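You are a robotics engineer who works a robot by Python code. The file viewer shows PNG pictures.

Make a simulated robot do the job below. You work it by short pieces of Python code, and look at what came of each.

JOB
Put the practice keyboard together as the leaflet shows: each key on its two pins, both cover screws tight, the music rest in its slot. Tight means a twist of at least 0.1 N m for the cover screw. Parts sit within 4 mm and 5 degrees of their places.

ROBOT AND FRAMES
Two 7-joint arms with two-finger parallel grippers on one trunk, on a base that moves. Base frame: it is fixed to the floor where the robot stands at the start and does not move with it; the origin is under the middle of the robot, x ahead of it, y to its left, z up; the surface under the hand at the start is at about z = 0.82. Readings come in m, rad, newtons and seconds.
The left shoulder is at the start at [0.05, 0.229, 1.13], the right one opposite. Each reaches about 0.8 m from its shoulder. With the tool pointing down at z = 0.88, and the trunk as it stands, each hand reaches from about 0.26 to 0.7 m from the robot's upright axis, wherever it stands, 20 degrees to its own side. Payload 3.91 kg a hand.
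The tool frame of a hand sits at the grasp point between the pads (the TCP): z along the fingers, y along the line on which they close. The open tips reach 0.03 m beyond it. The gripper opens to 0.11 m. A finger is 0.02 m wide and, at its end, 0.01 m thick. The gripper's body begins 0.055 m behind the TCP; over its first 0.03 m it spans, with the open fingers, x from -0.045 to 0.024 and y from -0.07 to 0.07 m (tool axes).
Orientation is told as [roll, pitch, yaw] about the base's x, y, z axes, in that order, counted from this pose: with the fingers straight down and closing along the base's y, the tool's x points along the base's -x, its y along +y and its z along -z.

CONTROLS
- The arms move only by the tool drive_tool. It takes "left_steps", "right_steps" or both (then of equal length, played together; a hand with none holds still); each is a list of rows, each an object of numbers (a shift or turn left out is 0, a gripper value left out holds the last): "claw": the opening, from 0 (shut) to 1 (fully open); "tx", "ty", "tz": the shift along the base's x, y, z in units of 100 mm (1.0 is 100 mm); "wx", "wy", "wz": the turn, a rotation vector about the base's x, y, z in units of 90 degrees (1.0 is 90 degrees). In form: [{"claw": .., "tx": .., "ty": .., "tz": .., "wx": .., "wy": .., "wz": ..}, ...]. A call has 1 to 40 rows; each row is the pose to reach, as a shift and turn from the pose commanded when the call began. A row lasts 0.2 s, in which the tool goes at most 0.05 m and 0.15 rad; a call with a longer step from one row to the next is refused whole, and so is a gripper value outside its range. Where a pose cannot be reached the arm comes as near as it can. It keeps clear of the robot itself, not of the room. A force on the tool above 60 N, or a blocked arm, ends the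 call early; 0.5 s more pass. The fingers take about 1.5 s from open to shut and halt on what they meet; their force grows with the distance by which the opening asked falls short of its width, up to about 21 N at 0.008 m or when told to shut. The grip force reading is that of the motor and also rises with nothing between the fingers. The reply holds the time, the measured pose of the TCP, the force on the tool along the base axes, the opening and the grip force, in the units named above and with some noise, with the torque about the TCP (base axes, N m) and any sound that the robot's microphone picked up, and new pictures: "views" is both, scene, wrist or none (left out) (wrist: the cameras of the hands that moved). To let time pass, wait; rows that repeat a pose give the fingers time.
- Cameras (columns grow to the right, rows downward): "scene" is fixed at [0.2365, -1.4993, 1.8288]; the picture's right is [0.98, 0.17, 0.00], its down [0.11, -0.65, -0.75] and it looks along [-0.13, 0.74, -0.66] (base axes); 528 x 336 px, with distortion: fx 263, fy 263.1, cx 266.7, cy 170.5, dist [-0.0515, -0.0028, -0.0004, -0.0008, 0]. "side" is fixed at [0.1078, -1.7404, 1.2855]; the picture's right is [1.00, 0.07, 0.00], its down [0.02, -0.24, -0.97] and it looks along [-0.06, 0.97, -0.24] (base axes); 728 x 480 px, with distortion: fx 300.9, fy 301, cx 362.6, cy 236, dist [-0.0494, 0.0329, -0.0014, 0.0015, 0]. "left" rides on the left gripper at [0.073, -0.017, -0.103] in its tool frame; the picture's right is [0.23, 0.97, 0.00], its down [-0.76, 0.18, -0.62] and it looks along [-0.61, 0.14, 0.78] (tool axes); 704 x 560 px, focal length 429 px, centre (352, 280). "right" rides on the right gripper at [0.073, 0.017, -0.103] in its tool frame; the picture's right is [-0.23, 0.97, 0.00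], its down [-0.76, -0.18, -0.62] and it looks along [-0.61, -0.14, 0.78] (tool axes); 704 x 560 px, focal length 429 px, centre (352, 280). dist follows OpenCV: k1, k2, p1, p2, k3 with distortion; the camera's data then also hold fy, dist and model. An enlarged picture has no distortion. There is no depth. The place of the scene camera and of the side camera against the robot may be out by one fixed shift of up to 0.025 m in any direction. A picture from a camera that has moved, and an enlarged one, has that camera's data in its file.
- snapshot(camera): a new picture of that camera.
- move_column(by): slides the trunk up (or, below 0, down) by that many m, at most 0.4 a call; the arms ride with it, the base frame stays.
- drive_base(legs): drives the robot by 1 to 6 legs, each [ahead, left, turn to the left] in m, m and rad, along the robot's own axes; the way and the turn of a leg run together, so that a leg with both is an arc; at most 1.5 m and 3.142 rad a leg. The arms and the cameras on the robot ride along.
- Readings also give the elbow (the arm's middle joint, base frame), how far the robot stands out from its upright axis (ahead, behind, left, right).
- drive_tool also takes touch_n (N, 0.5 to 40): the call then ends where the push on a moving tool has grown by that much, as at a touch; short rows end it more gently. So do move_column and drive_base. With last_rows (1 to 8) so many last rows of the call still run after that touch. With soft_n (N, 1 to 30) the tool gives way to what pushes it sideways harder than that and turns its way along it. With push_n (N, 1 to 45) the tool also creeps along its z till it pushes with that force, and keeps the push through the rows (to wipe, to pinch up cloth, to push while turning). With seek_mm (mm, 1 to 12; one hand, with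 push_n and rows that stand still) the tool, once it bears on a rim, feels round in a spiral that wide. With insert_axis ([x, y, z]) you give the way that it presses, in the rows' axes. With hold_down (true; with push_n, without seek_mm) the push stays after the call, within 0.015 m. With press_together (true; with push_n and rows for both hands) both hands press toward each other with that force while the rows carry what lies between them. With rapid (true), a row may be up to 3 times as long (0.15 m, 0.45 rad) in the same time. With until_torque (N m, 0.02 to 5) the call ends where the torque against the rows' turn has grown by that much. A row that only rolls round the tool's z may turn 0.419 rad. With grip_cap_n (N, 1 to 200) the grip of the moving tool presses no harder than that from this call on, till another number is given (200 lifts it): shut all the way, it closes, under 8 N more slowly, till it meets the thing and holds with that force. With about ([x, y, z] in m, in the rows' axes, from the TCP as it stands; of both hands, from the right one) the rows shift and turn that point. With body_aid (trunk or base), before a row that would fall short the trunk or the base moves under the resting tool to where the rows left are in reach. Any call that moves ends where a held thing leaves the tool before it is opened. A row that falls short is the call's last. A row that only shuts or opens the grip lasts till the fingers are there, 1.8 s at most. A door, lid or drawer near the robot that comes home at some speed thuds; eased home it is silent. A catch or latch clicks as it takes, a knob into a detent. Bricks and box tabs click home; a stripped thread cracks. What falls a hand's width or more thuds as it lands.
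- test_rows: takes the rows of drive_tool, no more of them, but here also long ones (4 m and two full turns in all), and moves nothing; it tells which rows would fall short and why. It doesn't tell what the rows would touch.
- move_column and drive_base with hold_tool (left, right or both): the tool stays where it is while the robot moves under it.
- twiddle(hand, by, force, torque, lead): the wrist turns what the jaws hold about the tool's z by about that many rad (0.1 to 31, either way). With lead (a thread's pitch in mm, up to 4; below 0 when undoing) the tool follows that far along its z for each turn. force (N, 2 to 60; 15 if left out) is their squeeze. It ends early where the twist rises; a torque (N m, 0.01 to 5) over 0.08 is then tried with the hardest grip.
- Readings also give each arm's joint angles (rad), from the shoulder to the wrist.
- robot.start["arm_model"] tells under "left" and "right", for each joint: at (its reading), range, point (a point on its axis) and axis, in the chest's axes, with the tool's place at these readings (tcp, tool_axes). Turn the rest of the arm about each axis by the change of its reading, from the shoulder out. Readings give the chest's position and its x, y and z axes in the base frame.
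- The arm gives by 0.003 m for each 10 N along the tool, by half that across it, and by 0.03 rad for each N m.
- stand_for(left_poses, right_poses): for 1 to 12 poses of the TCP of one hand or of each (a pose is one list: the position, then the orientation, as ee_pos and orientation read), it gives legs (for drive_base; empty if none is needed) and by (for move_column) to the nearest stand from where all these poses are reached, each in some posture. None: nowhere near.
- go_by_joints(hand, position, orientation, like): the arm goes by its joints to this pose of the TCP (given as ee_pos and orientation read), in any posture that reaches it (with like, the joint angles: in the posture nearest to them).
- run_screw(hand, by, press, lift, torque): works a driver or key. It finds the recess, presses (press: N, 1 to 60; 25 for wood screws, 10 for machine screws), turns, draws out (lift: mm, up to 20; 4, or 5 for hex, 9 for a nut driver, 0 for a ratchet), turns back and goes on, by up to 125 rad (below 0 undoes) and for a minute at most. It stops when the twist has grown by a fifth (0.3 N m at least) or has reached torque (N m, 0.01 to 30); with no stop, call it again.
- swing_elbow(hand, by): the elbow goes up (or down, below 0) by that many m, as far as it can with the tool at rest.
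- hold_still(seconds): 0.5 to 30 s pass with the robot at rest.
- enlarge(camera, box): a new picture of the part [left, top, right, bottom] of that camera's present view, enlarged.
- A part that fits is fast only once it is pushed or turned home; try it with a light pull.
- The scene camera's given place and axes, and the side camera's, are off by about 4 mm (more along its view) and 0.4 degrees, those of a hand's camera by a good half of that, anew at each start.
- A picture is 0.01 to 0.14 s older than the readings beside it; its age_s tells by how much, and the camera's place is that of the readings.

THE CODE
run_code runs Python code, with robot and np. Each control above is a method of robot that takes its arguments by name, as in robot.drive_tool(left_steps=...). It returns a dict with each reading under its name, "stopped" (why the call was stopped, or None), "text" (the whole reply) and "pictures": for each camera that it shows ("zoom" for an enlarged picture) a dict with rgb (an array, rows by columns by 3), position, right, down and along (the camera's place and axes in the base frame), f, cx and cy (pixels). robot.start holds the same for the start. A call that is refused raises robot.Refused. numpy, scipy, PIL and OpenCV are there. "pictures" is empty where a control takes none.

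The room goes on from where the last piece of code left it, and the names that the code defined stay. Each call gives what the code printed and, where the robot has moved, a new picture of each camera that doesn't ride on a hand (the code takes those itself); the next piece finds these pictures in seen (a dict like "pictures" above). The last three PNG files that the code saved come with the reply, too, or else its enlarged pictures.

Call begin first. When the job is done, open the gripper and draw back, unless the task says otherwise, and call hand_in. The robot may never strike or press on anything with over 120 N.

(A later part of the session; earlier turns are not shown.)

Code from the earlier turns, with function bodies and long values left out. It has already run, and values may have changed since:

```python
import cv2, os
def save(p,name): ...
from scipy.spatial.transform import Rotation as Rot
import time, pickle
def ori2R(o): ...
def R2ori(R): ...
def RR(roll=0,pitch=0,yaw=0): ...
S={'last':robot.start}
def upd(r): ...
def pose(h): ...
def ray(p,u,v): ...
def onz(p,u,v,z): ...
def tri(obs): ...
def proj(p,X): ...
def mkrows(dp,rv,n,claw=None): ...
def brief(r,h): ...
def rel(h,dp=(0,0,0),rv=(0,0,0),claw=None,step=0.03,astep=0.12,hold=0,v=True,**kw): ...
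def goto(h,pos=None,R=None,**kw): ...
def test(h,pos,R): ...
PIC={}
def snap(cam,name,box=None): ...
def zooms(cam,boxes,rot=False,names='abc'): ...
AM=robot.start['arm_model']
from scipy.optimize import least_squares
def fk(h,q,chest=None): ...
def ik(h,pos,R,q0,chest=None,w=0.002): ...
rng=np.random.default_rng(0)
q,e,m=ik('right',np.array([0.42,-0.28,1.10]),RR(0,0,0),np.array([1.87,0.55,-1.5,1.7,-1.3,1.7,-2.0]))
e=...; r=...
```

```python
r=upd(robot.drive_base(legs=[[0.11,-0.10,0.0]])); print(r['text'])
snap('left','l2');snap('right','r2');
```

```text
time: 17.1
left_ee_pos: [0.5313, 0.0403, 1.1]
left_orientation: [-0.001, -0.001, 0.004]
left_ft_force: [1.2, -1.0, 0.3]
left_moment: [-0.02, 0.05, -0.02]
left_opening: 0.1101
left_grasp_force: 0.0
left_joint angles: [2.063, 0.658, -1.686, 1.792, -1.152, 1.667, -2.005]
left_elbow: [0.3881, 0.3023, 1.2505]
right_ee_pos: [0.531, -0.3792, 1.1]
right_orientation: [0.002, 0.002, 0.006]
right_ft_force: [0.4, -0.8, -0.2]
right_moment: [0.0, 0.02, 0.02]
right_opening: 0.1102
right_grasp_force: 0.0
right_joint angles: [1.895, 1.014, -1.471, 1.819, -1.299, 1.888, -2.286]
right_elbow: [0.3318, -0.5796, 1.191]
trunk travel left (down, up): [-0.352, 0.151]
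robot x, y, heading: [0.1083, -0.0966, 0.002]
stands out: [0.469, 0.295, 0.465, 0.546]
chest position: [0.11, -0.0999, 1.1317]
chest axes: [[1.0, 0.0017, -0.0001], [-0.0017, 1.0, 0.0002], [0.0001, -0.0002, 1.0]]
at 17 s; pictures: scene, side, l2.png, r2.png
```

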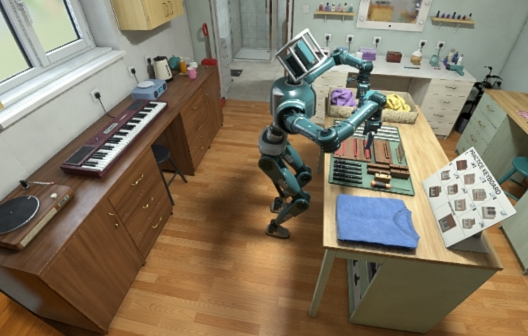

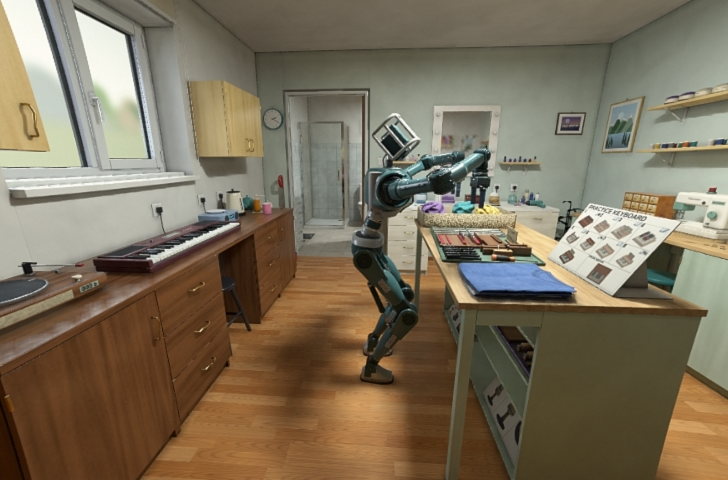

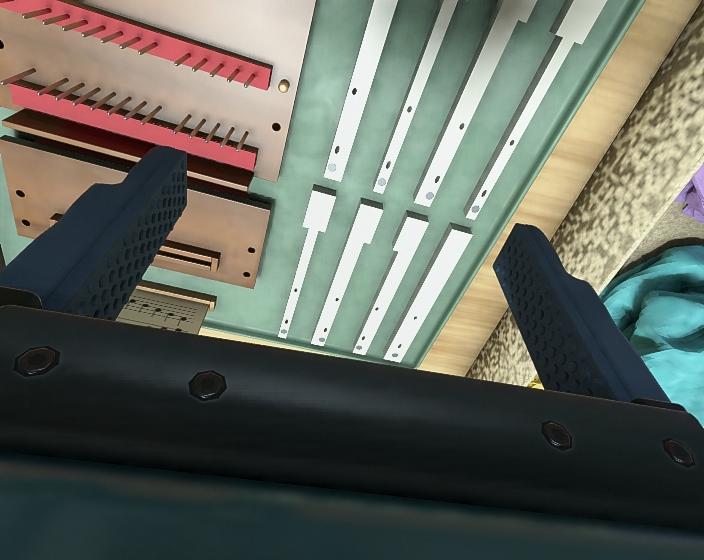

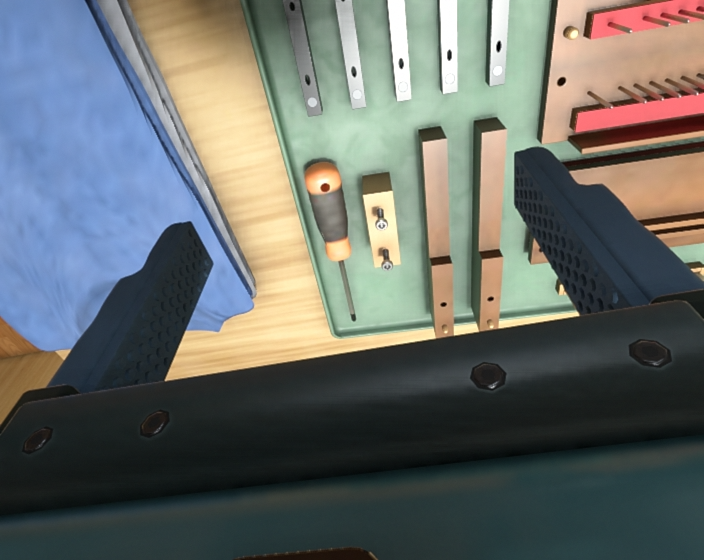

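```python
l1,l2,r1,r2=PIC['l1'],PIC['l2'],PIC['r1'],PIC['r2']
F={}
for n,a,b in [('w0h',(271,188),(355,91)),('w0s',(269,245),(337,149)),('w1h',(327,194),(410,110)),('w1s',(323,250),(386,165)),('w2h',(383,199),(461,126)),('w2s',(375,255),(434,180)),('w3h',(437,204),(512,143)),('w3s',(426,259),(481,194)),('bedL',(205,235),(276,127))]:
    X,e=tri([(l1,*a),(l2,*b)]);F[n]=X;print(n,X,np.round(e,4))
X,e=tri([(r1,489,151),(r2,562,81)]);F['bedR']=X;print(X,e)
t0=time.time()
p=snap('left','a',[330,70,400,126]);print(time.time()-t0,{k:v for k,v in p.items() if k!='rgb'},p['rgb'].shape)
print({k:v for k,v in l2.items() if k!='rgb'})
p=snap('left','b',[260,180,500,372])
```

```text
w0h [0.551  0.0492 0.8397] [0. 0.]
w0s [0.6028 0.0455 0.8347] [0. 0.]
w1h [0.5534 0.0956 0.8447] [0.0001 0.0001]
w1s [0.6102 0.0933 0.8255] [0.0006 0.0006]
w2h [0.5586 0.1441 0.834 ] [0.0003 0.0003]
w2s [0.6145 0.1421 0.8241] [0.0008 0.0008]
w3h [0.5601 0.1903 0.8403] [0.0005 0.0005]
w3s [0.6164 0.1903 0.8269] [0.0009 0.0009]
bedL [ 0.5946 -0.0088  0.8375] [0.0004 0.0004]
[ 0.5788 -0.222   0.8507] [0.00041782835410091214, 0.00041782835410106886]
1.3358442783355713 {'position': array([0.4581, 0.0257, 1.2017]), 'right': array([-0.2312,  0.9729, -0.0028]), 'down': array([0.7599, 0.1825, 0.6239]), 'along': array([ 0.6075,  0.1421, -0.7814]), 'f': 4287.6, 'cx': 222.0, 'cy': 2100.0, 'age_s': 0.088, 'cam': 'left', 'tcp': (array([0.5313, 0.0403, 1.1   ]), array([[-1.   , -0.004,  0.001],
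       [-0.004,  1.   , -0.001],
       [-0.001, -0.001, -1.   ]]))} (560, 704, 3)
{'position': array([0.4581, 0.0257, 1.2017]), 'right': array([-0.2312,  0.9729, -0.0028]), 'down': array([0.7599, 0.1825, 0.6239]), 'along': array([ 0.6075,  0.1421, -0.7814]), 'f': 428.8, 'cx': 352.0, 'cy': 280.0, 'age_s': 0.088, 'cam': 'left', 'tcp': (array([0.5313, 0.0403, 1.1   ]), array([[-1.   , -0.004,  0.001],
       [-0.004,  1.   , -0.001],
       [-0.001, -0.001, -1.   ]]))}
at 17 s; pictures: a.png, b.png
```

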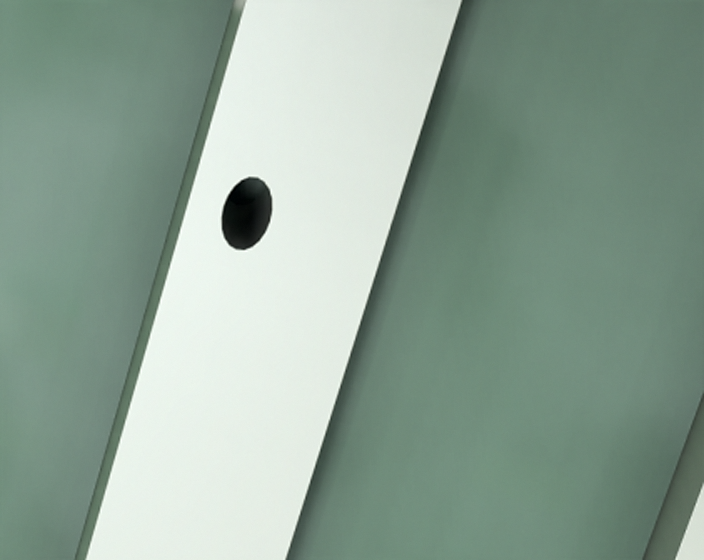

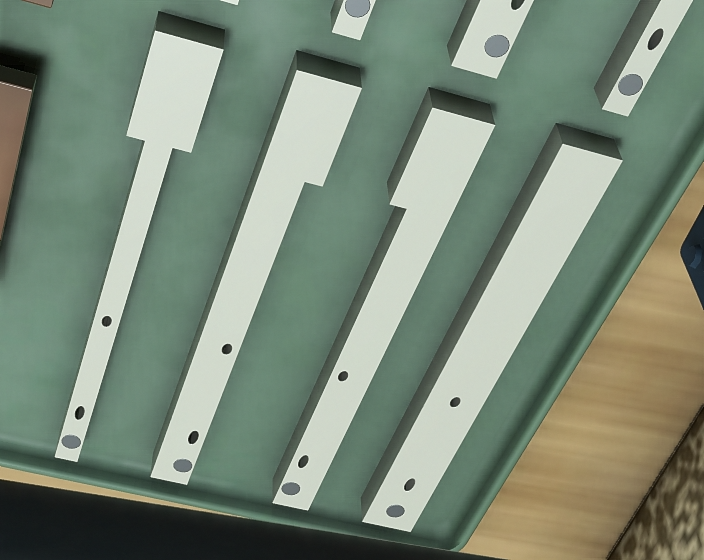

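```python
CAL={'left':np.zeros(7),'right':np.zeros(7)}
def calp(p,c=None):
    cam=p['cam']
    if cam not in CAL: return p
    c=CAL[cam] if c is None else c
    Rc=np.stack([p['right'],p['down'],p['along']],1)
    U,_,Vt=np.linalg.svd(Rc);Rc=U@Vt
    Rn=Rc@Rot.from_rotvec(c[3:6]).as_matrix()
    q=dict(p);q['position']=np.array(p['position'])+Rc@c[:3]
    q['right'],q['down'],q['along']=Rn[:,0],Rn[:,1],Rn[:,2]
    q['f']=p['f']*(1+c[6]); q['cam']='cal'
    return q
def blob(p,X,rad_mm=2.5,search_mm=6,frac=0.5):
    q=calp(p);uv=proj(q,X); dist=np.linalg.norm(X-q['position']); s=q['f']/dist/1000
    W=int((search_mm+rad_mm)*s)
    u,v=int(uv[0]),int(uv[1]); H_,W_=p['rgb'].shape[:2]
    if not(5<u<W_-5 and 5<v<H_-5): return None
    u0,v0=max(0,u-W),max(0,v-W)
    g=p['rgb'][v0:v+W,u0:u+W].astype(np.float32).mean(2); g=cv2.GaussianBlur(g,(0,0),0.8)
    hi=np.percentile(g,88); best=None
    for fr in (0.68,0.55,0.4):
        m=(g<hi*fr).astype(np.uint8)
        cs,_=cv2.findContours(m,cv2.RETR_EXTERNAL,cv2.CHAIN_APPROX_NONE)
        for c in cs:
            if len(c)<12: continue
            x,y,w,h=cv2.boundingRect(c)
            if x==0 or y==0 or x+w>=g.shape[1] or y+h>=g.shape[0]: continue
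            A=cv2.contourArea(c)/s/s
            if A<5 or A>70: continue
            (cx,cy),(a,b),an=cv2.fitEllipse(c)
            if abs(np.pi*a*b/4/cv2.contourArea(c)-1)>0.04: continue
            d=np.hypot(cx+u0-uv[0],cy+v0-uv[1])/s
            if d<search_mm and (best is None or d<best[0]): best=(d,cx+u0+.5,cy+v0+.5,a/s,b/s)
        if best: break
    return None if best is None else best[1:]
def zoomat(cam,X,w=140,name='z',full=None):
    full=full or snap(cam,'_f')
    u,v=proj(calp(full),X); h=w*560/704
    u=np.clip(u,w/2,704-w/2);v=np.clip(v,h/2,560-h/2)
    return snap(cam,name,[round(u-w/2),round(v-h/2),round(u-w/2)+w,round(v-h/2)+round(h)])
def grab(cam,box=None):
    if box is None: p=dict(robot.snapshot(camera=cam)['pictures'][cam])
    else: p=dict(robot.enlarge(camera=cam,box=[int(b) for b in box])['pictures']['zoom'])
    p['cam']=cam
    if cam in CAL: p['tcp']=pose(cam)
    return p
def zgrab(cam,X,full,w=140):
    u,v=proj(calp(full),X); h=round(w*560/704)
    u=np.clip(u,w/2,704-w/2);v=np.clip(v,h/2,560-h/2)
    return grab(cam,[round(u-w/2),round(v-h/2),round(u-w/2)+w,round(v-h/2)+h])
OBS=[]
def collect(cam,names,w=140):
    full=grab(cam); done=set(); got=[]
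    for n in names:
        if n in done: continue
        u,v=proj(calp(full),F[n])
        if not(10<u<694 and 10<v<360): continue
        p=zgrab(cam,F[n],full,w)
        for m in names:
            if m in done: continue
            b=blob(p,F[m])
            if b is not None:
                done.add(m);got.append(m);OBS.append((m,{k:v for k,v in p.items() if k!='rgb'},b))
    return full,got
for n in F:
    F[n][2]=0.838
F['bedR']=np.array([0.588,-0.219,0.838])
def look(h,target,yaw,pitch,dist,off=0):
    # tool pose so that target lies ~14 deg above the picture centre
    R=RR(0,pitch,yaw); sg=-1 if h=='left' else 1
    c=np.array([0.073,sg*0.017,-0.103]); al=np.array([-0.61,-sg*0.14,0.78]); dn=np.array([-0.76,-sg*0.18,-0.62])
    d=al-0.3*dn; d/=np.linalg.norm(d)
    return np.array(target)-R@(c+d*dist),R
names=list(F)
for yaw,pitch,dist in [(0,0,0.30),(-30,-15,0.27),(0,10,0.22),(45,0,0.3),(90,0,0.25),(135,0,0.32),(180,0,0.27),(180,15,0.34)]:
    P,R=look('left',[0.58,0.07,0.838],yaw,pitch,dist)
    print(P,test('left',P,R)[:100])
    goto('left',P,R,hold=2)
    full,got=collect('left',names); print(got)
save(full,'a.png')
```

```text
[0.5431 0.0622 1.013 ] every row is in reach
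l t=18.3 stop=None pos=[0.5421 0.0635 1.0114] ori=[-0.06 -0.06  0.23] F=[-0.6, 0.3, 0.2] M=[0.05, 0.03, 0.01] op=0.1101 g=0.1
['w0h', 'w0s', 'w1h', 'w2h', 'w3h', 'w3s', 'bedL']
[0.5227 0.097  0.9735] every row is in reach
l t=19.9 stop=None pos=[0.5245 0.0964 0.9747] ori=[  0.23 -15.18 -30.42] F=[0.0, -0.1, -0.3] M=[-0.02, 0.02, 0.05] op=0.1101 g=0.0
['w0h', 'w0s', 'w1h', 'w1s', 'w2h', 'w2s', 'w3h', 'w3s', 'bedL']
[0.59   0.0688 0.9387] every row is in reach
l t=21.5 stop=None pos=[0.5889 0.0684 0.9403] ori=[-0.06 10.6   0.29] F=[-0.3, 0.4, -0.2] M=[0.01, -0.02, 0.0] op=0.1101 g=0.1
['w0h', 'w0s', 'w3h']
[0.5594 0.0384 1.013 ] every row is in reach
l t=23.4 stop=None pos=[0.5617 0.0386 1.0099] ori=[-0.17 -0.23 44.98] F=[-0.4, 0.0, -0.8] M=[-0.03, 0.03, 0.02] op=0.1101 g=0.0
['w0h', 'w0s', 'w1h', 'w2h', 'w3h', 'w3s', 'bedL']
[0.5836 0.0514 0.9667] every row is in reach
l t=25.3 stop=None pos=[0.5819 0.0498 0.9692] ori=[ 0.11 -0.29 90.3 ] F=[0.2, 0.2, 0.1] M=[-0.03, -0.06, 0.01] op=0.1101 g=0.0
['w0h', 'w0s', 'w2h', 'w3h']
[0.618  0.0453 1.0316] every row is in reach
l t=27.3 stop=None pos=[0.6181 0.0473 1.0315] ori=[  0.     0.   134.47] F=[0.5, 0.4, -0.1] M=[0.0, 0.01, 0.02] op=0.1101 g=0.0
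['w0h', 'w1h', 'w0s', 'w2h', 'w3h']
[0.606  0.0753 0.9852] every row is in reach
l t=29.3 stop=None pos=[0.6063 0.0754 0.984 ] ori=[   0.11   -0.06 -179.51] F=[1.1, 0.2, 0.5] M=[0.02, -0.04, 0.02] op=0.1101 g=0.1
['w0h', 'w0s', 'w1h', 'w3h', 'bedL']
[0.575  0.0811 1.0562] every row is in reach
l t=30.6 stop=None pos=[0.5739 0.0808 1.0574] ori=[  0.06  15.36 179.56] F=[1.3, 0.4, -0.7] M=[0.01, 0.0, 0.01] op=0.1101 g=0.2
['w0h', 'w1h', 'w0s', 'w2h', 'w3h', 'bedL']
at 31 s; pictures: scene, side, a.png
```

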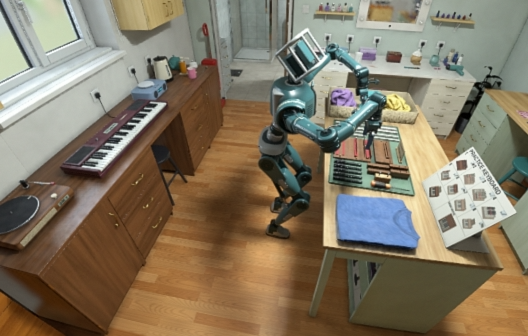

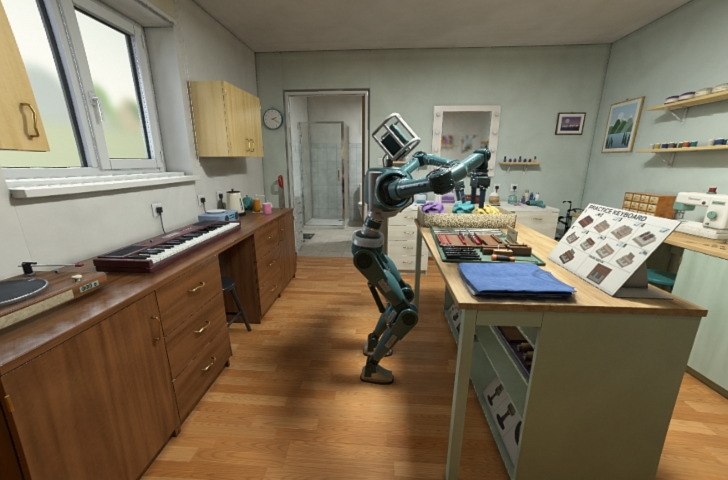

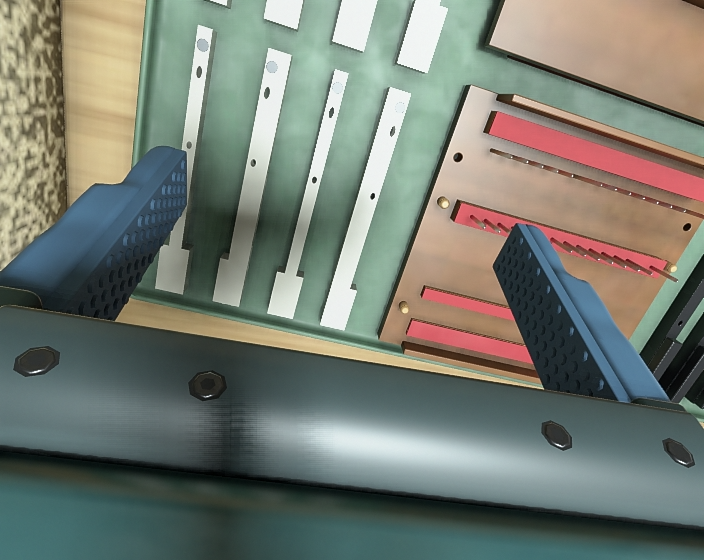

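```python
def bundle(fitf=False,verbose=True):
    ns=sorted({o[0] for o in OBS if sum(1 for k in OBS if k[0]==o[0])>=2}); ob=[o for o in OBS if o[0] in ns]
    def f(x):
        cs={'left':x[:7],'right':x[7:14]}; res=[]
        for n,p,b in ob:
            X=x[14+3*ns.index(n):17+3*ns.index(n)]; q=calp(p,cs[p['cam']])
            d=np.linalg.norm(X-q['position'])
            res+=list((proj(q,X)-np.array(b[:2]))/q['f']*d*1000)
        for c in cs.values(): res+=list(c[:3]*1000*0.03)+list(c[3:6]*250*0.03)+[c[6]*(10 if fitf else 1e4)]
        return np.array(res)
    x0=np.r_[CAL['left'],CAL['right'],np.concatenate([F[n] for n in ns])]
    s=least_squares(f,x0,loss='soft_l1',f_scale=0.3,x_scale=1e-3)
    res=s.fun[:2*len(ob)].reshape(-1,2)
    if verbose:
        print('rms',np.sqrt((res**2).mean()),'max',np.abs(res).max())
        print('L',s.x[:3]*1000,np.degrees(s.x[3:6]),s.x[6]);print('R',s.x[7:10]*1000,np.degrees(s.x[10:13]),s.x[13])
        for i,n in enumerate(ns): print(n,s.x[14+3*i:17+3*i])
    return s.x,ns,ob,res
x,ns,ob,res=bundle()
for o,e in zip(ob,res): print(o[0],o[1]['position'],e.round(2),np.round(o[2][2:],2))
```

```text
rms 0.654581828865896 max 2.115708973809613
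L [-0.8363 -0.0449  1.108 ] [-0.0624 -0.1829  0.2326] -1.0638892220490439e-07
R [0. 0. 0.] [-0. -0. -0.] -2.0138130118285134e-23
bedL [ 0.5927 -0.0094  0.8426]
w0h [0.5507 0.0478 0.8417]
w0s [0.6006 0.0443 0.8417]
w1h [0.5542 0.0946 0.8418]
w2h [0.5575 0.1414 0.842 ]
w3h [0.5607 0.1884 0.8423]
w3s [0.6115 0.1853 0.8411]
w0h [0.4681 0.047  1.1164] [0.02 0.21] [4.19 6.29]
w0s [0.4681 0.047  1.1164] [0.03 0.1 ] [4.   7.66]
w1h [0.4681 0.047  1.1164] [-0.25  0.25] [3.83 5.94]
w2h [0.4681 0.047  1.1164] [-0.45  0.26] [3.92 6.41]
w3h [0.4681 0.047  1.1164] [-0.54  0.14] [3.61 6.45]
w3s [0.4681 0.047  1.1164] [-0.7   0.27] [3.38 8.  ]
bedL [0.4681 0.047  1.1164] [-0.01  0.07] [7.29 8.91]
w0h [0.4318 0.1316 1.0548] [-0.31 -0.48] [3.79 5.75]
w0s [0.4318 0.1316 1.0548] [-0.39 -0.26] [3.59 6.69]
w1h [0.4318 0.1316 1.0548] [-0.16 -0.31] [4.04 5.5 ]
w2h [0.4318 0.1316 1.0548] [-0.09 -0.14] [4.52 6.2 ]
w3h [0.4318 0.1316 1.0548] [ 0.06 -0.19] [4.47 7.06]
w3s [0.4318 0.1316 1.0548] [ 0.05 -0.15] [4.36 7.83]
bedL [0.4318 0.1316 1.0548] [-0.87 -0.22] [5.27 7.95]
w0h [0.5341 0.0533 1.055 ] [-0.62  0.18] [4.36 6.84]
w0s [0.5341 0.0533 1.055 ] [-0.64  0.08] [4.1 8.2]
w3h [0.5341 0.0533 1.055 ] [-1.18  0.37] [3.56 6.99]
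w0h [ 0.5192 -0.025   1.1144] [1.1 0.2] [4.25 6.27]
w0s [ 0.5192 -0.025   1.1144] [1.22 0.19] [4.09 8.19]
w1h [ 0.5192 -0.025   1.1144] [0.81 0.09] [3.57 5.67]
w2h [ 0.5192 -0.025   1.1144] [0.82 0.05] [3.34 5.93]
w3h [ 0.5192 -0.025   1.1144] [0.94 0.04] [2.89 5.74]
w3s [ 0.5192 -0.025   1.1144] [0.31 0.04] [2.85 7.84]
bedL [ 0.5192 -0.025   1.1144] [1.39 0.21] [ 8.57 10.19]
w0h [ 0.598  -0.0207  1.0717] [ 0.1  -0.15] [4.24 5.96]
w0s [ 0.598  -0.0207  1.0717] [ 0.2  -0.05] [4.3  8.96]
w2h [ 0.598  -0.0207  1.0717] [ 0.02 -0.25] [3.13 5.62]
w3h [ 0.598  -0.0207  1.0717] [ 0.15 -0.18] [2.68 5.39]
w0h [0.6802 0.0074 1.1337] [-0.04  0.64] [4.02 5.36]
w1h [0.6802 0.0074 1.1337] [-0.01  0.54] [3.57 4.96]
w0s [0.6802 0.0074 1.1337] [-0.13  0.8 ] [4.04 8.81]
w2h [0.6802 0.0074 1.1337] [0.04 0.8 ] [3.48 5.26]
w3h [0.6802 0.0074 1.1337] [0.09 1.12] [3.16 5.4 ]
w0h [0.6771 0.0944 1.0868] [ 0.36 -0.04] [3.74 5.2 ]
w0s [0.6771 0.0944 1.0868] [ 0.45 -0.19] [4.02 8.63]
w1h [0.6771 0.0944 1.0868] [ 0.48 -0.08] [3.83 5.13]
w3h [0.6771 0.0944 1.0868] [-0.01  0.21] [4.1  5.87]
bedL [0.6771 0.0944 1.0868] [0.46 0.08] [6.98 8.67]
w0h [0.6158 0.0973 1.1759] [-0.2  -1.73] [3.82 5.73]
w1h [0.6158 0.0973 1.1759] [-0.08 -1.93] [3.8  5.69]
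w0s [0.6158 0.0973 1.1759] [-0.03 -1.89] [3.62 8.35]
w2h [0.6158 0.0973 1.1759] [-0.1  -1.99] [4.21 6.12]
w3h [0.6158 0.0973 1.1759] [-0.29 -2.12] [4.14 6.01]
bedL [0.6158 0.0973 1.1759] [-0.02 -1.5 ] [7.64 8.66]
at 31 s; pictures: none, as the robot has not moved
```

```python
CAL['left']=x[:7].copy()
for i,n in enumerate(ns): F[n]=x[14+3*i:17+3*i].copy()
full=grab('left')
for k in range(6):
    p=zgrab('left',F['w0h'],full,110); b=blob(p,F['w0h'])
    print(p['position'],p['along'],p['right'],np.round(b,2),onz(calp(p),b[0],b[1],0.8417),p['age_s'])
    r=upd(robot.hold_still(seconds=0.5+k*0.3)); print('   ',brief(r,'left'),r['chest position'],r['left_joint angles'])
```

```text
[0.6158 0.0973 1.1759] [-0.3807 -0.1397 -0.9141] [ 0.2162 -0.9746  0.059 ] [350.36 294.44   3.8    5.71] [0.5491 0.0473 0.8417] 0.109
    t=31.1 stop=None pos=[0.5742 0.0807 1.0572] ori=[  0.    15.24 179.68] F=[0.2, 0.2, 0.5] M=[0.02, -0.01, 0.04] op=0.1101 g=0.1 [0.1112, -0.0997, 1.1324] [2.255, 0.738, -2.068, 1.923, -1.344, 1.278, 1.066]
[0.6163 0.0972 1.1756] [-0.3821 -0.1395 -0.9135] [ 0.2161 -0.9747  0.0585] [351.03 292.3    3.78   5.71] [0.5494 0.0472 0.8417] 0.116
    t=31.9 stop=None pos=[0.5741 0.0806 1.0571] ori=[  0.    15.24 179.68] F=[0.1, 0.0, 0.1] M=[0.01, -0.02, 0.0] op=0.1101 g=0.1 [0.1112, -0.0997, 1.1324] [2.255, 0.738, -2.068, 1.923, -1.344, 1.278, 1.066]
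[0.6162 0.0971 1.1756] [-0.3822 -0.1393 -0.9135] [ 0.216  -0.9747  0.0584] [350.89 292.26   3.8    5.7 ] [0.5493 0.0472 0.8417] 0.113
    t=33.0 stop=None pos=[0.5742 0.0807 1.0572] ori=[  0.    15.24 179.68] F=[-0.3, -0.6, -0.4] M=[0.01, 0.02, -0.01] op=0.1101 g=0.0 [0.1112, -0.0997, 1.1324] [2.255, 0.738, -2.068, 1.923, -1.344, 1.278, 1.068]
[0.6162 0.0972 1.1756] [-0.3821 -0.1395 -0.9135] [ 0.2161 -0.9747  0.0585] [350.87 292.46   3.79   5.72] [0.5493 0.0473 0.8417] 0.108
    t=34.4 stop=None pos=[0.5742 0.0807 1.0572] ori=[  0.    15.24 179.68] F=[-0.2, 0.1, 0.3] M=[0.0, -0.01, -0.01] op=0.1101 g=0.0 [0.1112, -0.0997, 1.1324] [2.255, 0.738, -2.068, 1.923, -1.344, 1.278, 1.068]
[0.6162 0.0971 1.1756] [-0.3821 -0.1395 -0.9135] [ 0.2161 -0.9747  0.0585] [350.86 292.46   3.8    5.71] [0.5493 0.0472 0.8417] 0.101
    t=36.1 stop=None pos=[0.5742 0.0807 1.0572] ori=[  0.    15.24 179.68] F=[-0.7, 0.2, -0.1] M=[-0.02, 0.02, -0.03] op=0.1101 g=0.0 [0.1112, -0.0997, 1.1324] [2.255, 0.738, -2.068, 1.923, -1.344, 1.278, 1.066]
[0.6162 0.0971 1.1756] [-0.3821 -0.1394 -0.9135] [ 0.2161 -0.9747  0.0585] [350.89 292.46   3.8    5.71] [0.5493 0.0472 0.8417] 0.093
    t=38.1 stop=None pos=[0.5742 0.0807 1.0572] ori=[  0.    15.24 179.68] F=[0.2, 0.0, 0.4] M=[0.01, -0.01, -0.02] op=0.1101 g=0.0 [0.1112, -0.0997, 1.1324] [2.255, 0.738, -2.068, 1.923, -1.344, 1.278, 1.068]
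at 38 s; pictures: scene, side, 141_zoom.png, 143_zoom.png, 145_zoom.png
```

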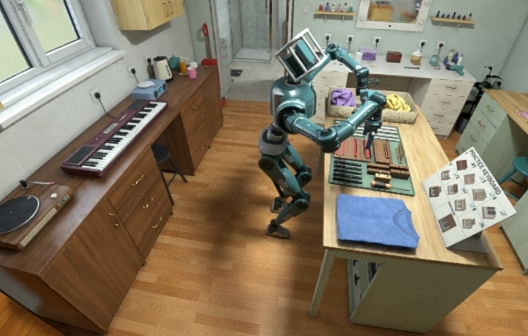

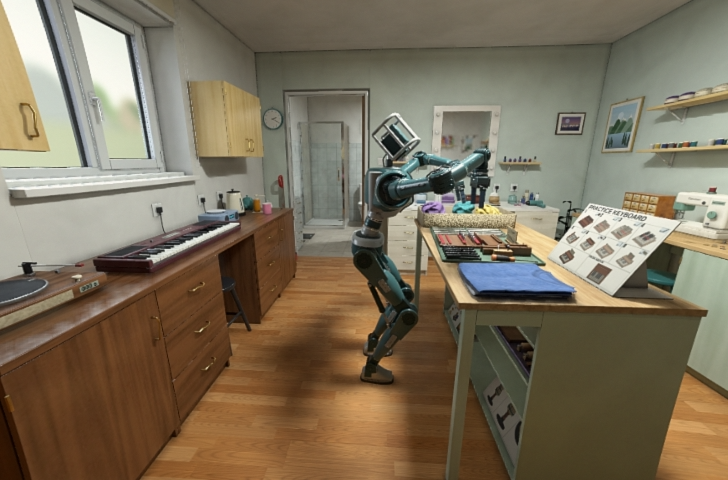

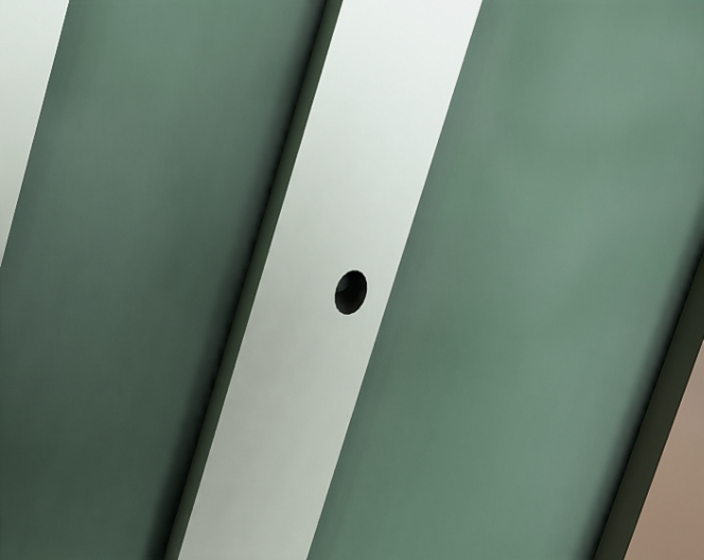

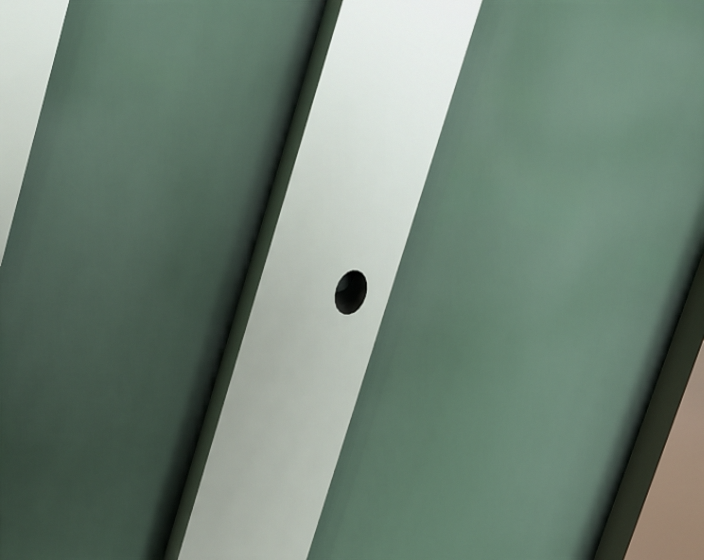

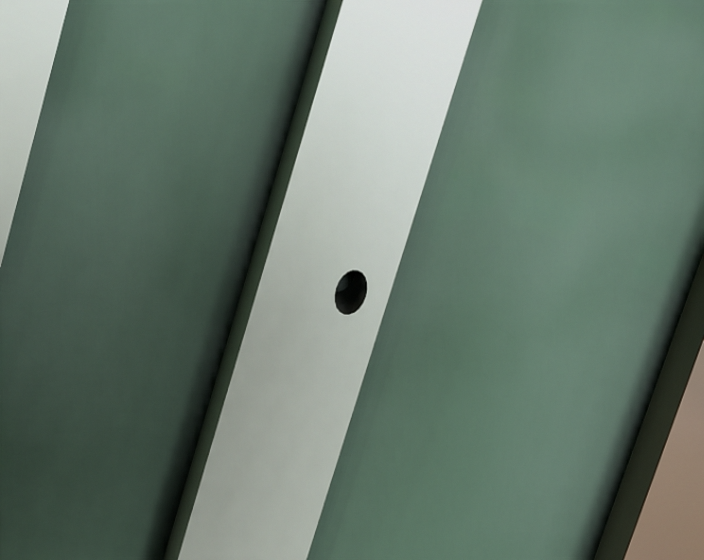

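```python
goto('left',[0.56,0.04,1.06],RR(0,0,90))
goto('left',[0.53,-0.05,0.97],RR(0,0,0),hold=2)
full=snap('left','a')
for d in [(0.5,0,0),(0.5,0,0),(0.5,0,0),(-0.5,0,0),(-0.5,0,0),(0,0.5,0),(0,0.5,0),(0,-0.5,0),(0,-0.5,0),(0,-0.3,0),(0,0,-5),(0,0,5)]:
    r=rel('left',np.array(d)/1000,hold=2,v=False)
    p=zgrab('left',F['bedL'],full,110); b=blob(p,F['bedL'],rad_mm=5)
    print(d,r['left_ee_pos'],np.round(np.degrees(r['left_orientation']),2),p['position'],p['along'],None if b is None else onz(calp(p),b[0],b[1],0.8426))
snap('left','b',[180,60,420,252]);
```

```text
l t=41.4 stop=None pos=[0.5612 0.0403 1.059 ] ori=[ 0.11  0.11 89.9 ] F=[-0.9, 0.2, -0.7] M=[-0.01, -0.01, -0.01] op=0.1101 g=0.1
l t=44.6 stop=None pos=[ 0.5283 -0.0512  0.9698] ori=[ 0.   -0.23  0.17] F=[-0.3, 0.0, -0.4] M=[0.02, 0.0, -0.03] op=0.1101 g=0.1
(0.5, 0, 0) [0.5293, -0.05, 0.9696] [-0.11 -0.23  0.29] [ 0.4552 -0.0663  1.073 ] [ 0.6075  0.1437 -0.7812] [ 0.5933 -0.0099  0.8426]
(0.5, 0, 0) [0.5291, -0.0501, 0.9695] [ 0.   -0.23  0.29] [ 0.4551 -0.0664  1.0729] [ 0.6074  0.1437 -0.7813] [ 0.5934 -0.0098  0.8426]
(0.5, 0, 0) [0.5295, -0.0496, 0.9685] [ 0.   -0.23  0.29] [ 0.4562 -0.0664  1.0737] [ 0.6083  0.1442 -0.7804] [ 0.5944 -0.0096  0.8426]
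(-0.5, 0, 0) [0.5294, -0.0496, 0.9685] [ 0.   -0.23  0.29] [ 0.4561 -0.0665  1.0737] [ 0.6083  0.1442 -0.7804] [ 0.5943 -0.0097  0.8426]
(-0.5, 0, 0) [0.5298, -0.0505, 0.9703] [ 0.   -0.23  0.29] [ 0.4552 -0.0665  1.0721] [ 0.6085  0.1457 -0.7801] [ 0.5936 -0.0094  0.8426]
(0, 0.5, 0) [0.5292, -0.049, 0.9703] [ 0.   -0.23  0.29] [ 0.4546 -0.0658  1.0724] [ 0.6082  0.1443 -0.7806] [ 0.5932 -0.0102  0.8426]
(0, 0.5, 0) [0.5292, -0.0491, 0.9703] [ 0.   -0.23  0.29] [ 0.4547 -0.0658  1.0724] [ 0.6082  0.1444 -0.7806] [ 0.5932 -0.0101  0.8426]
(0, -0.5, 0) [0.5292, -0.0491, 0.9703] [ 0.   -0.23  0.29] [ 0.4546 -0.0659  1.0724] [ 0.6082  0.1443 -0.7806] [ 0.5932 -0.0102  0.8426]
(0, -0.5, 0) [0.5291, -0.0502, 0.9693] [-0.11 -0.23  0.29] [ 0.4548 -0.0653  1.074 ] [ 0.6085  0.1432 -0.7806] [ 0.5942 -0.0085  0.8426]
(0, -0.3, 0) [0.529, -0.0502, 0.9693] [ 0.   -0.23  0.29] [ 0.4548 -0.0653  1.074 ] [ 0.6084  0.1431 -0.7806] [ 0.5942 -0.0085  0.8426]
(0, 0, -5) [0.5297, -0.0499, 0.9645] [ 0.   -0.23  0.29] [ 0.4549 -0.0664  1.0683] [ 0.609   0.1436 -0.7801] [ 0.5938 -0.0099  0.8426]
(0, 0, 5) [0.5286, -0.0504, 0.9688] [-0.11 -0.23  0.29] [ 0.4542 -0.0659  1.0733] [ 0.6066  0.1446 -0.7817] [ 0.5926 -0.0087  0.8426]
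at 53 s; pictures: scene, side, a.png, b.png
```

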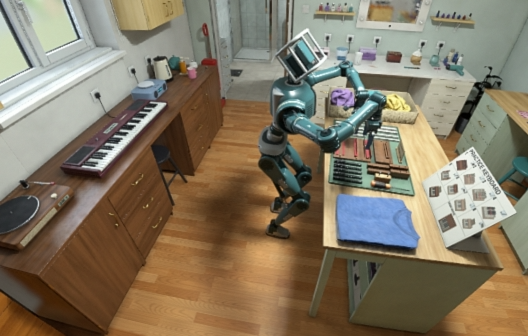

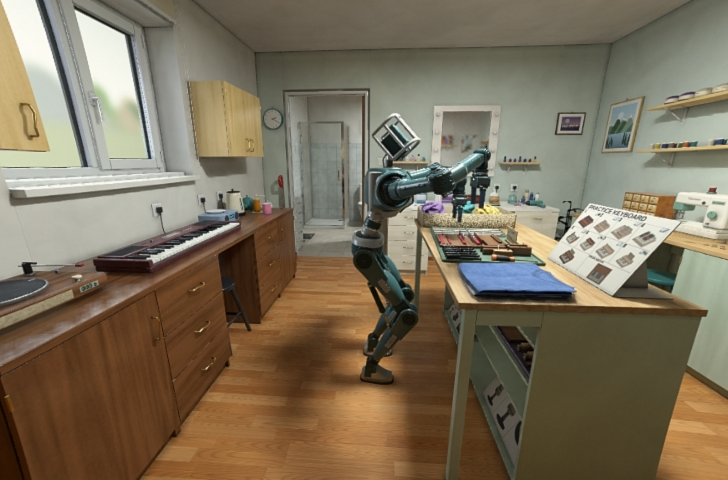

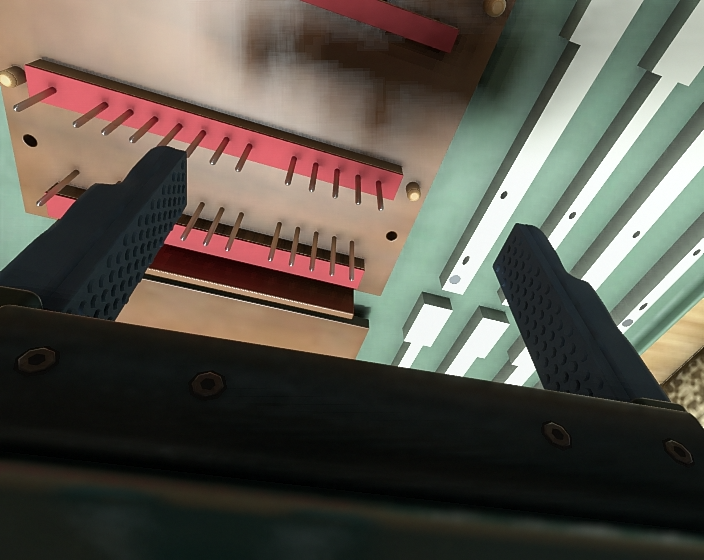

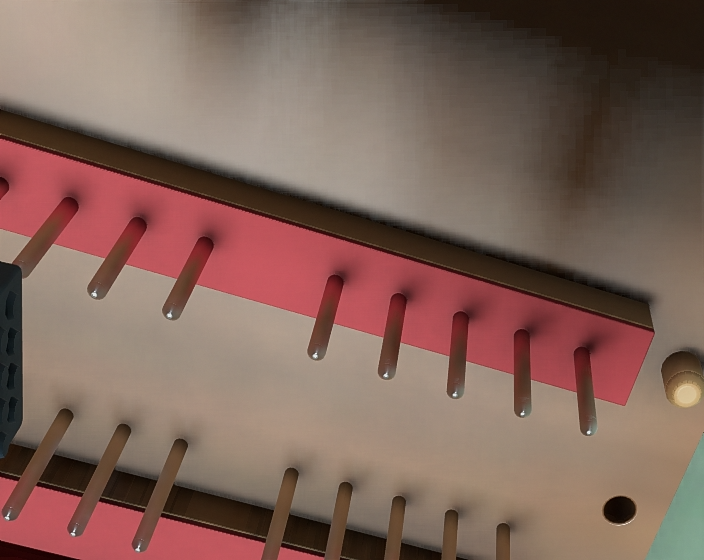

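```python
full=grab('left'); ref=zgrab('left',F['bedL'],full,110); b=blob(ref,F['bedL'],rad_mm=5); X0=onz(calp(ref),b[0],b[1],0.8426)
cum=np.zeros(3); p0=pose('left')[0]
for d in [(0.5,0,0)]*5+[(-0.5,0,0)]*5+[(0,0.5,0)]*5+[(0,-0.5,0)]*5+[(0,3,0),(0,-3,0),(0,-3,0),(0,3,0)]:
    r=rel('left',np.array(d)/1000,hold=2,v=False); cum+=d
    p=zgrab('left',F['bedL'],full,110); b=blob(p,F['bedL'],rad_mm=5)
    print(cum,'true',((X0-onz(calp(ref),b[0],b[1],0.8426))*1000).round(2)[:2],'read',((np.array(r['left_ee_pos'])-p0)*1000).round(1),'cam',((p['position']-ref['position'])*1000).round(1),r['left_joint angles'],r['time'])
snap('left','a');
```

```text
[0.5 0.  0. ] true [1.16 0.42] read [1.7 0.  2. ] cam [ 1.3 -0.1 -0.1] [1.838, 0.408, -1.794, 1.798, -1.358, 1.405, -1.794] 53.7
[1. 0. 0.] true [0.97 0.31] read [ 1.5 -0.1  1.9] cam [ 1.2 -0.2 -0.2] [1.838, 0.408, -1.794, 1.798, -1.358, 1.405, -1.794] 54.4
[1.5 0.  0. ] true [2.04 0.52] read [2.5 0.4 1.3] cam [ 3.3 -0.9  1. ] [1.838, 0.408, -1.794, 1.794, -1.358, 1.407, -1.798] 55.1
[2. 0. 0.] true [1.92 0.44] read [2.4 0.3 1.2] cam [ 3.3 -0.9  0.9] [1.838, 0.408, -1.794, 1.794, -1.358, 1.407, -1.796] 55.8
[2.5 0.  0. ] true [2.98 0.66] read [3.3 0.4 1.6] cam [ 3.1  0.5 -0.5] [1.836, 0.408, -1.794, 1.791, -1.358, 1.407, -1.799] 56.5
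[2. 0. 0.] true [1.88 0.35] read [ 1.7  0.7 -0.2] cam [ 3.1 -0.8  0.5] [1.836, 0.408, -1.794, 1.794, -1.358, 1.407, -1.796] 57.2
[1.5 0.  0. ] true [2.02 0.49] read [ 1.7  0.8 -0.1] cam [ 3.2 -0.7  0.6] [1.838, 0.408, -1.794, 1.794, -1.358, 1.407, -1.796] 57.9
[1. 0. 0.] true [0.99 0.29] read [ 1.6 -0.3 -1. ] cam [ 1.7  0.3 -1.9] [1.838, 0.408, -1.794, 1.798, -1.358, 1.407, -1.792] 58.6
[0.5 0.  0. ] true [1.09 0.38] read [ 1.7 -0.2 -1. ] cam [ 1.8  0.4 -1.9] [1.838, 0.408, -1.794, 1.798, -1.358, 1.407, -1.794] 59.3
[0. 0. 0.] true [1.03 0.35] read [ 1.7 -0.3 -1. ] cam [ 1.7  0.4 -1.9] [1.838, 0.408, -1.794, 1.798, -1.358, 1.407, -1.794] 60.0
[0.  0.5 0. ] true [0.85 1.28] read [-0.4  0.2  1.2] cam [ 2.1 -0.2 -0.8] [1.838, 0.41, -1.792, 1.801, -1.358, 1.407, -1.791] 60.8
[0. 1. 0.] true [0.18 1.73] read [0.6 1.7 1. ] cam [0.6 1.  0.4] [1.838, 0.414, -1.792, 1.803, -1.358, 1.407, -1.792] 61.5
[0.  1.5 0. ] true [0.37 1.8 ] read [0.7 1.8 1.1] cam [0.7 1.  0.5] [1.838, 0.414, -1.792, 1.803, -1.358, 1.407, -1.792] 62.2
[0. 2. 0.] true [0.34 1.78] read [0.7 1.8 1.1] cam [0.7 1.  0.5] [1.838, 0.414, -1.792, 1.803, -1.358, 1.407, -1.792] 62.9
[0.  2.5 0. ] true [1.18 2.92] read [1.7 2.7 2.2] cam [ 1.5  1.4 -0.5] [1.838, 0.417, -1.794, 1.803, -1.358, 1.407, -1.796] 63.6
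[0. 2. 0.] true [1.15 2.95] read [1.6 2.7 2.2] cam [ 1.5  1.5 -0.5] [1.838, 0.417, -1.794, 1.803, -1.358, 1.407, -1.796] 64.3
[0.  1.5 0. ] true [1.38 2.  ] read [0.7 1.8 2.5] cam [1.8 1.3 0.3] [1.838, 0.414, -1.792, 1.799, -1.358, 1.407, -1.796] 65.0
[0. 1. 0.] true [1.08 0.91] read [ 2.1 -0.7  1.6] cam [2.  0.  0.3] [1.838, 0.41, -1.792, 1.799, -1.358, 1.407, -1.792] 65.7
[0.  0.5 0. ] true [0.85 0.81] read [ 1.9 -0.7  1.4] cam [1.9 0.1 0.1] [1.838, 0.41, -1.792, 1.799, -1.358, 1.407, -1.792] 66.4
[0. 0. 0.] true [0.91 0.85] read [ 2.  -0.6  1.5] cam [1.9 0.1 0.2] [1.838, 0.41, -1.792, 1.799, -1.358, 1.407, -1.792] 67.1
[0. 3. 0.] true [0.35 3.16] read [0.4 2.5 2. ] cam [ 1.3  2.3 -0.4] [1.838, 0.419, -1.792, 1.806, -1.36, 1.407, -1.794] 67.8
[0. 0. 0.] true [0.53 0.15] read [1.6 0.6 1.6] cam [ 1.7 -1.6 -0.3] [1.836, 0.408, -1.791, 1.801, -1.36, 1.408, -1.789] 68.5
[ 0. -3.  0.] true [ 0.64 -2.98] read [ 1.  -3.5  1.2] cam [ 1.2 -3.4  0.2] [1.836, 0.398, -1.789, 1.792, -1.358, 1.408, -1.787] 69.2
[0. 0. 0.] true [0.15 0.17] read [-0.2 -0.4  0.9] cam [ 0.4 -0.7 -0.3] [1.836, 0.41, -1.791, 1.801, -1.36, 1.408, -1.789] 69.9
at 70 s; pictures: scene, side, a.png
```

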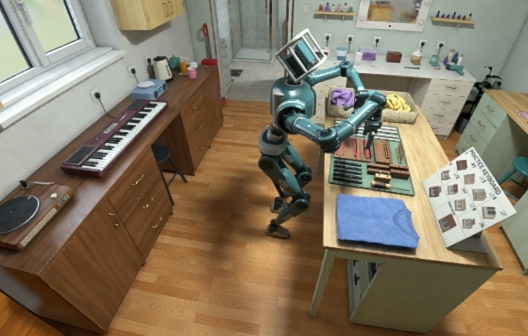

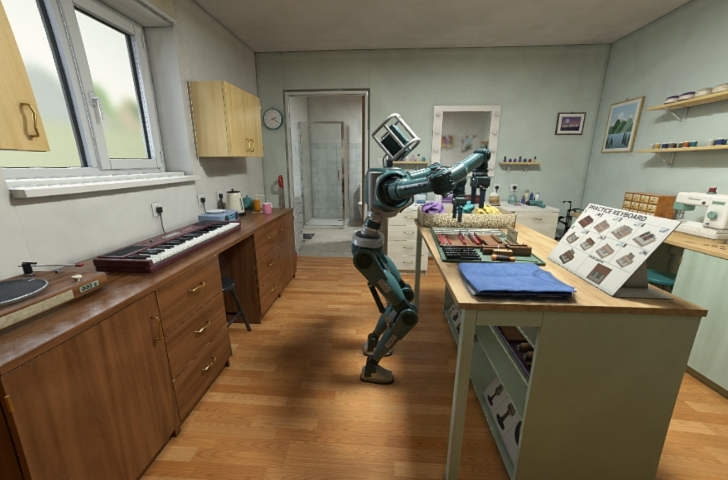

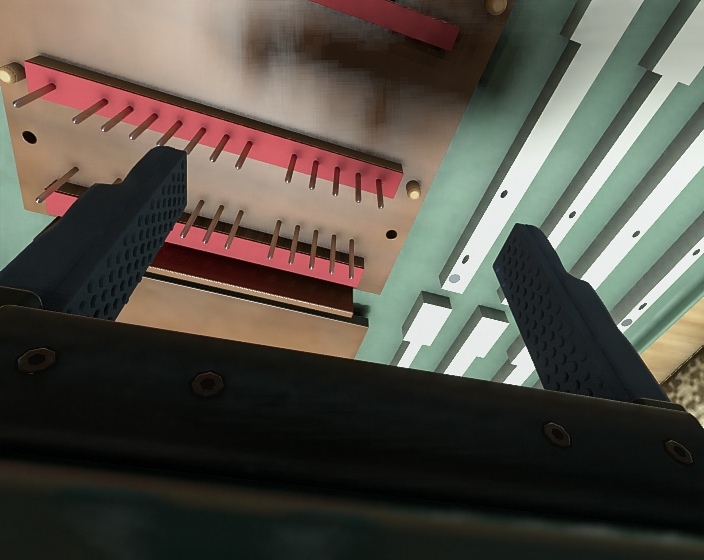

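```python
def hires(cam,k=2,box=(0,0,704,420)):
    tw,th=704//k,560//k
    nx=int(np.ceil((box[2]-box[0])/tw));ny=int(np.ceil((box[3]-box[1])/th))
    u0=min(box[0],704-nx*tw);v0=min(box[1],560-ny*th)
    img=np.zeros((ny*560,nx*704,3),np.uint8)
    for j in range(ny):
        for i in range(nx):
            p=grab(cam,[u0+i*tw,v0+j*th,u0+(i+1)*tw,v0+(j+1)*th])
            if i==0 and j==0: q=dict(p)
            else:
                assert abs(p['cx']+704*i-q['cx'])<0.3 and abs(p['cy']+560*j-q['cy'])<0.3,(p['cx'],q['cx'],p['cy'],q['cy'])
            img[j*560:(j+1)*560,i*704:(i+1)*704]=p['rgb']
    q['rgb']=img[:min(img.shape[0],(box[3]-v0)*k)]
    return q
def settle(t=0.5): return upd(robot.hold_still(seconds=t))
V={}
goto('right',[0.50,-0.42,1.08],RR(0,0,0))
for nm,(tg,yaw,pitch,dist) in dict(k1=([0.52,-0.11,0.85],-12,10,0.30),k2=([0.57,-0.09,0.85],-12,-20,0.27),k3=([0.55,-0.11,0.85],80,0,0.3),k4=([0.56,-0.11,0.85],168,-5,0.30)).items():
    P,R=look('left',tg,yaw,pitch,dist)
    print(P,test('left',P,R)[:100])
    goto('left',P,R,hold=2);settle()
    V[nm]=hires('left',2,(0,0,704,380)); save(V[nm],nm+'.png')
```

```text
r t=70.9 stop=None pos=[ 0.5    -0.4193  1.0808] ori=[0.11 0.   0.34] F=[0.8, -0.2, 0.2] M=[0.04, 0.02, 0.0] op=0.1102 g=0.1
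[ 0.5125 -0.1163  1.0288] every row is in reach
l t=72.5 stop=None pos=[ 0.5111 -0.1173  1.0307] ori=[ -0.29  10.03 -12.32] F=[-1.0, -0.4, -0.2] M=[0.02, -0.02, 0.03] op=0.1101 g=0.1
[ 0.4958 -0.0796  0.9795] every row is in reach
l t=74.5 stop=None pos=[ 0.498  -0.0781  0.9787] ori=[ -0.17 -20.28 -11.69] F=[0.7, -0.4, 0.7] M=[0.0, -0.01, 0.01] op=0.1101 g=0.1
[ 0.5512 -0.1477  1.025 ] every row is in reach
l t=78.3 stop=None pos=[ 0.5508 -0.1476  1.0248] ori=[ 0.4   0.11 79.76] F=[-0.1, -0.7, 0.0] M=[0.01, 0.01, 0.01] op=0.1101 g=0.1
[ 0.6125 -0.1132  1.0211] every row is in reach
l t=81.9 stop=None pos=[ 0.613  -0.1141  1.0211] ori=[ -0.06  -4.87 168.11] F=[0.4, 0.8, 0.2] M=[0.0, 0.02, 0.06] op=0.1101 g=0.1
at 82 s; pictures: scene, side, k2.png, k3.png, k4.png
```

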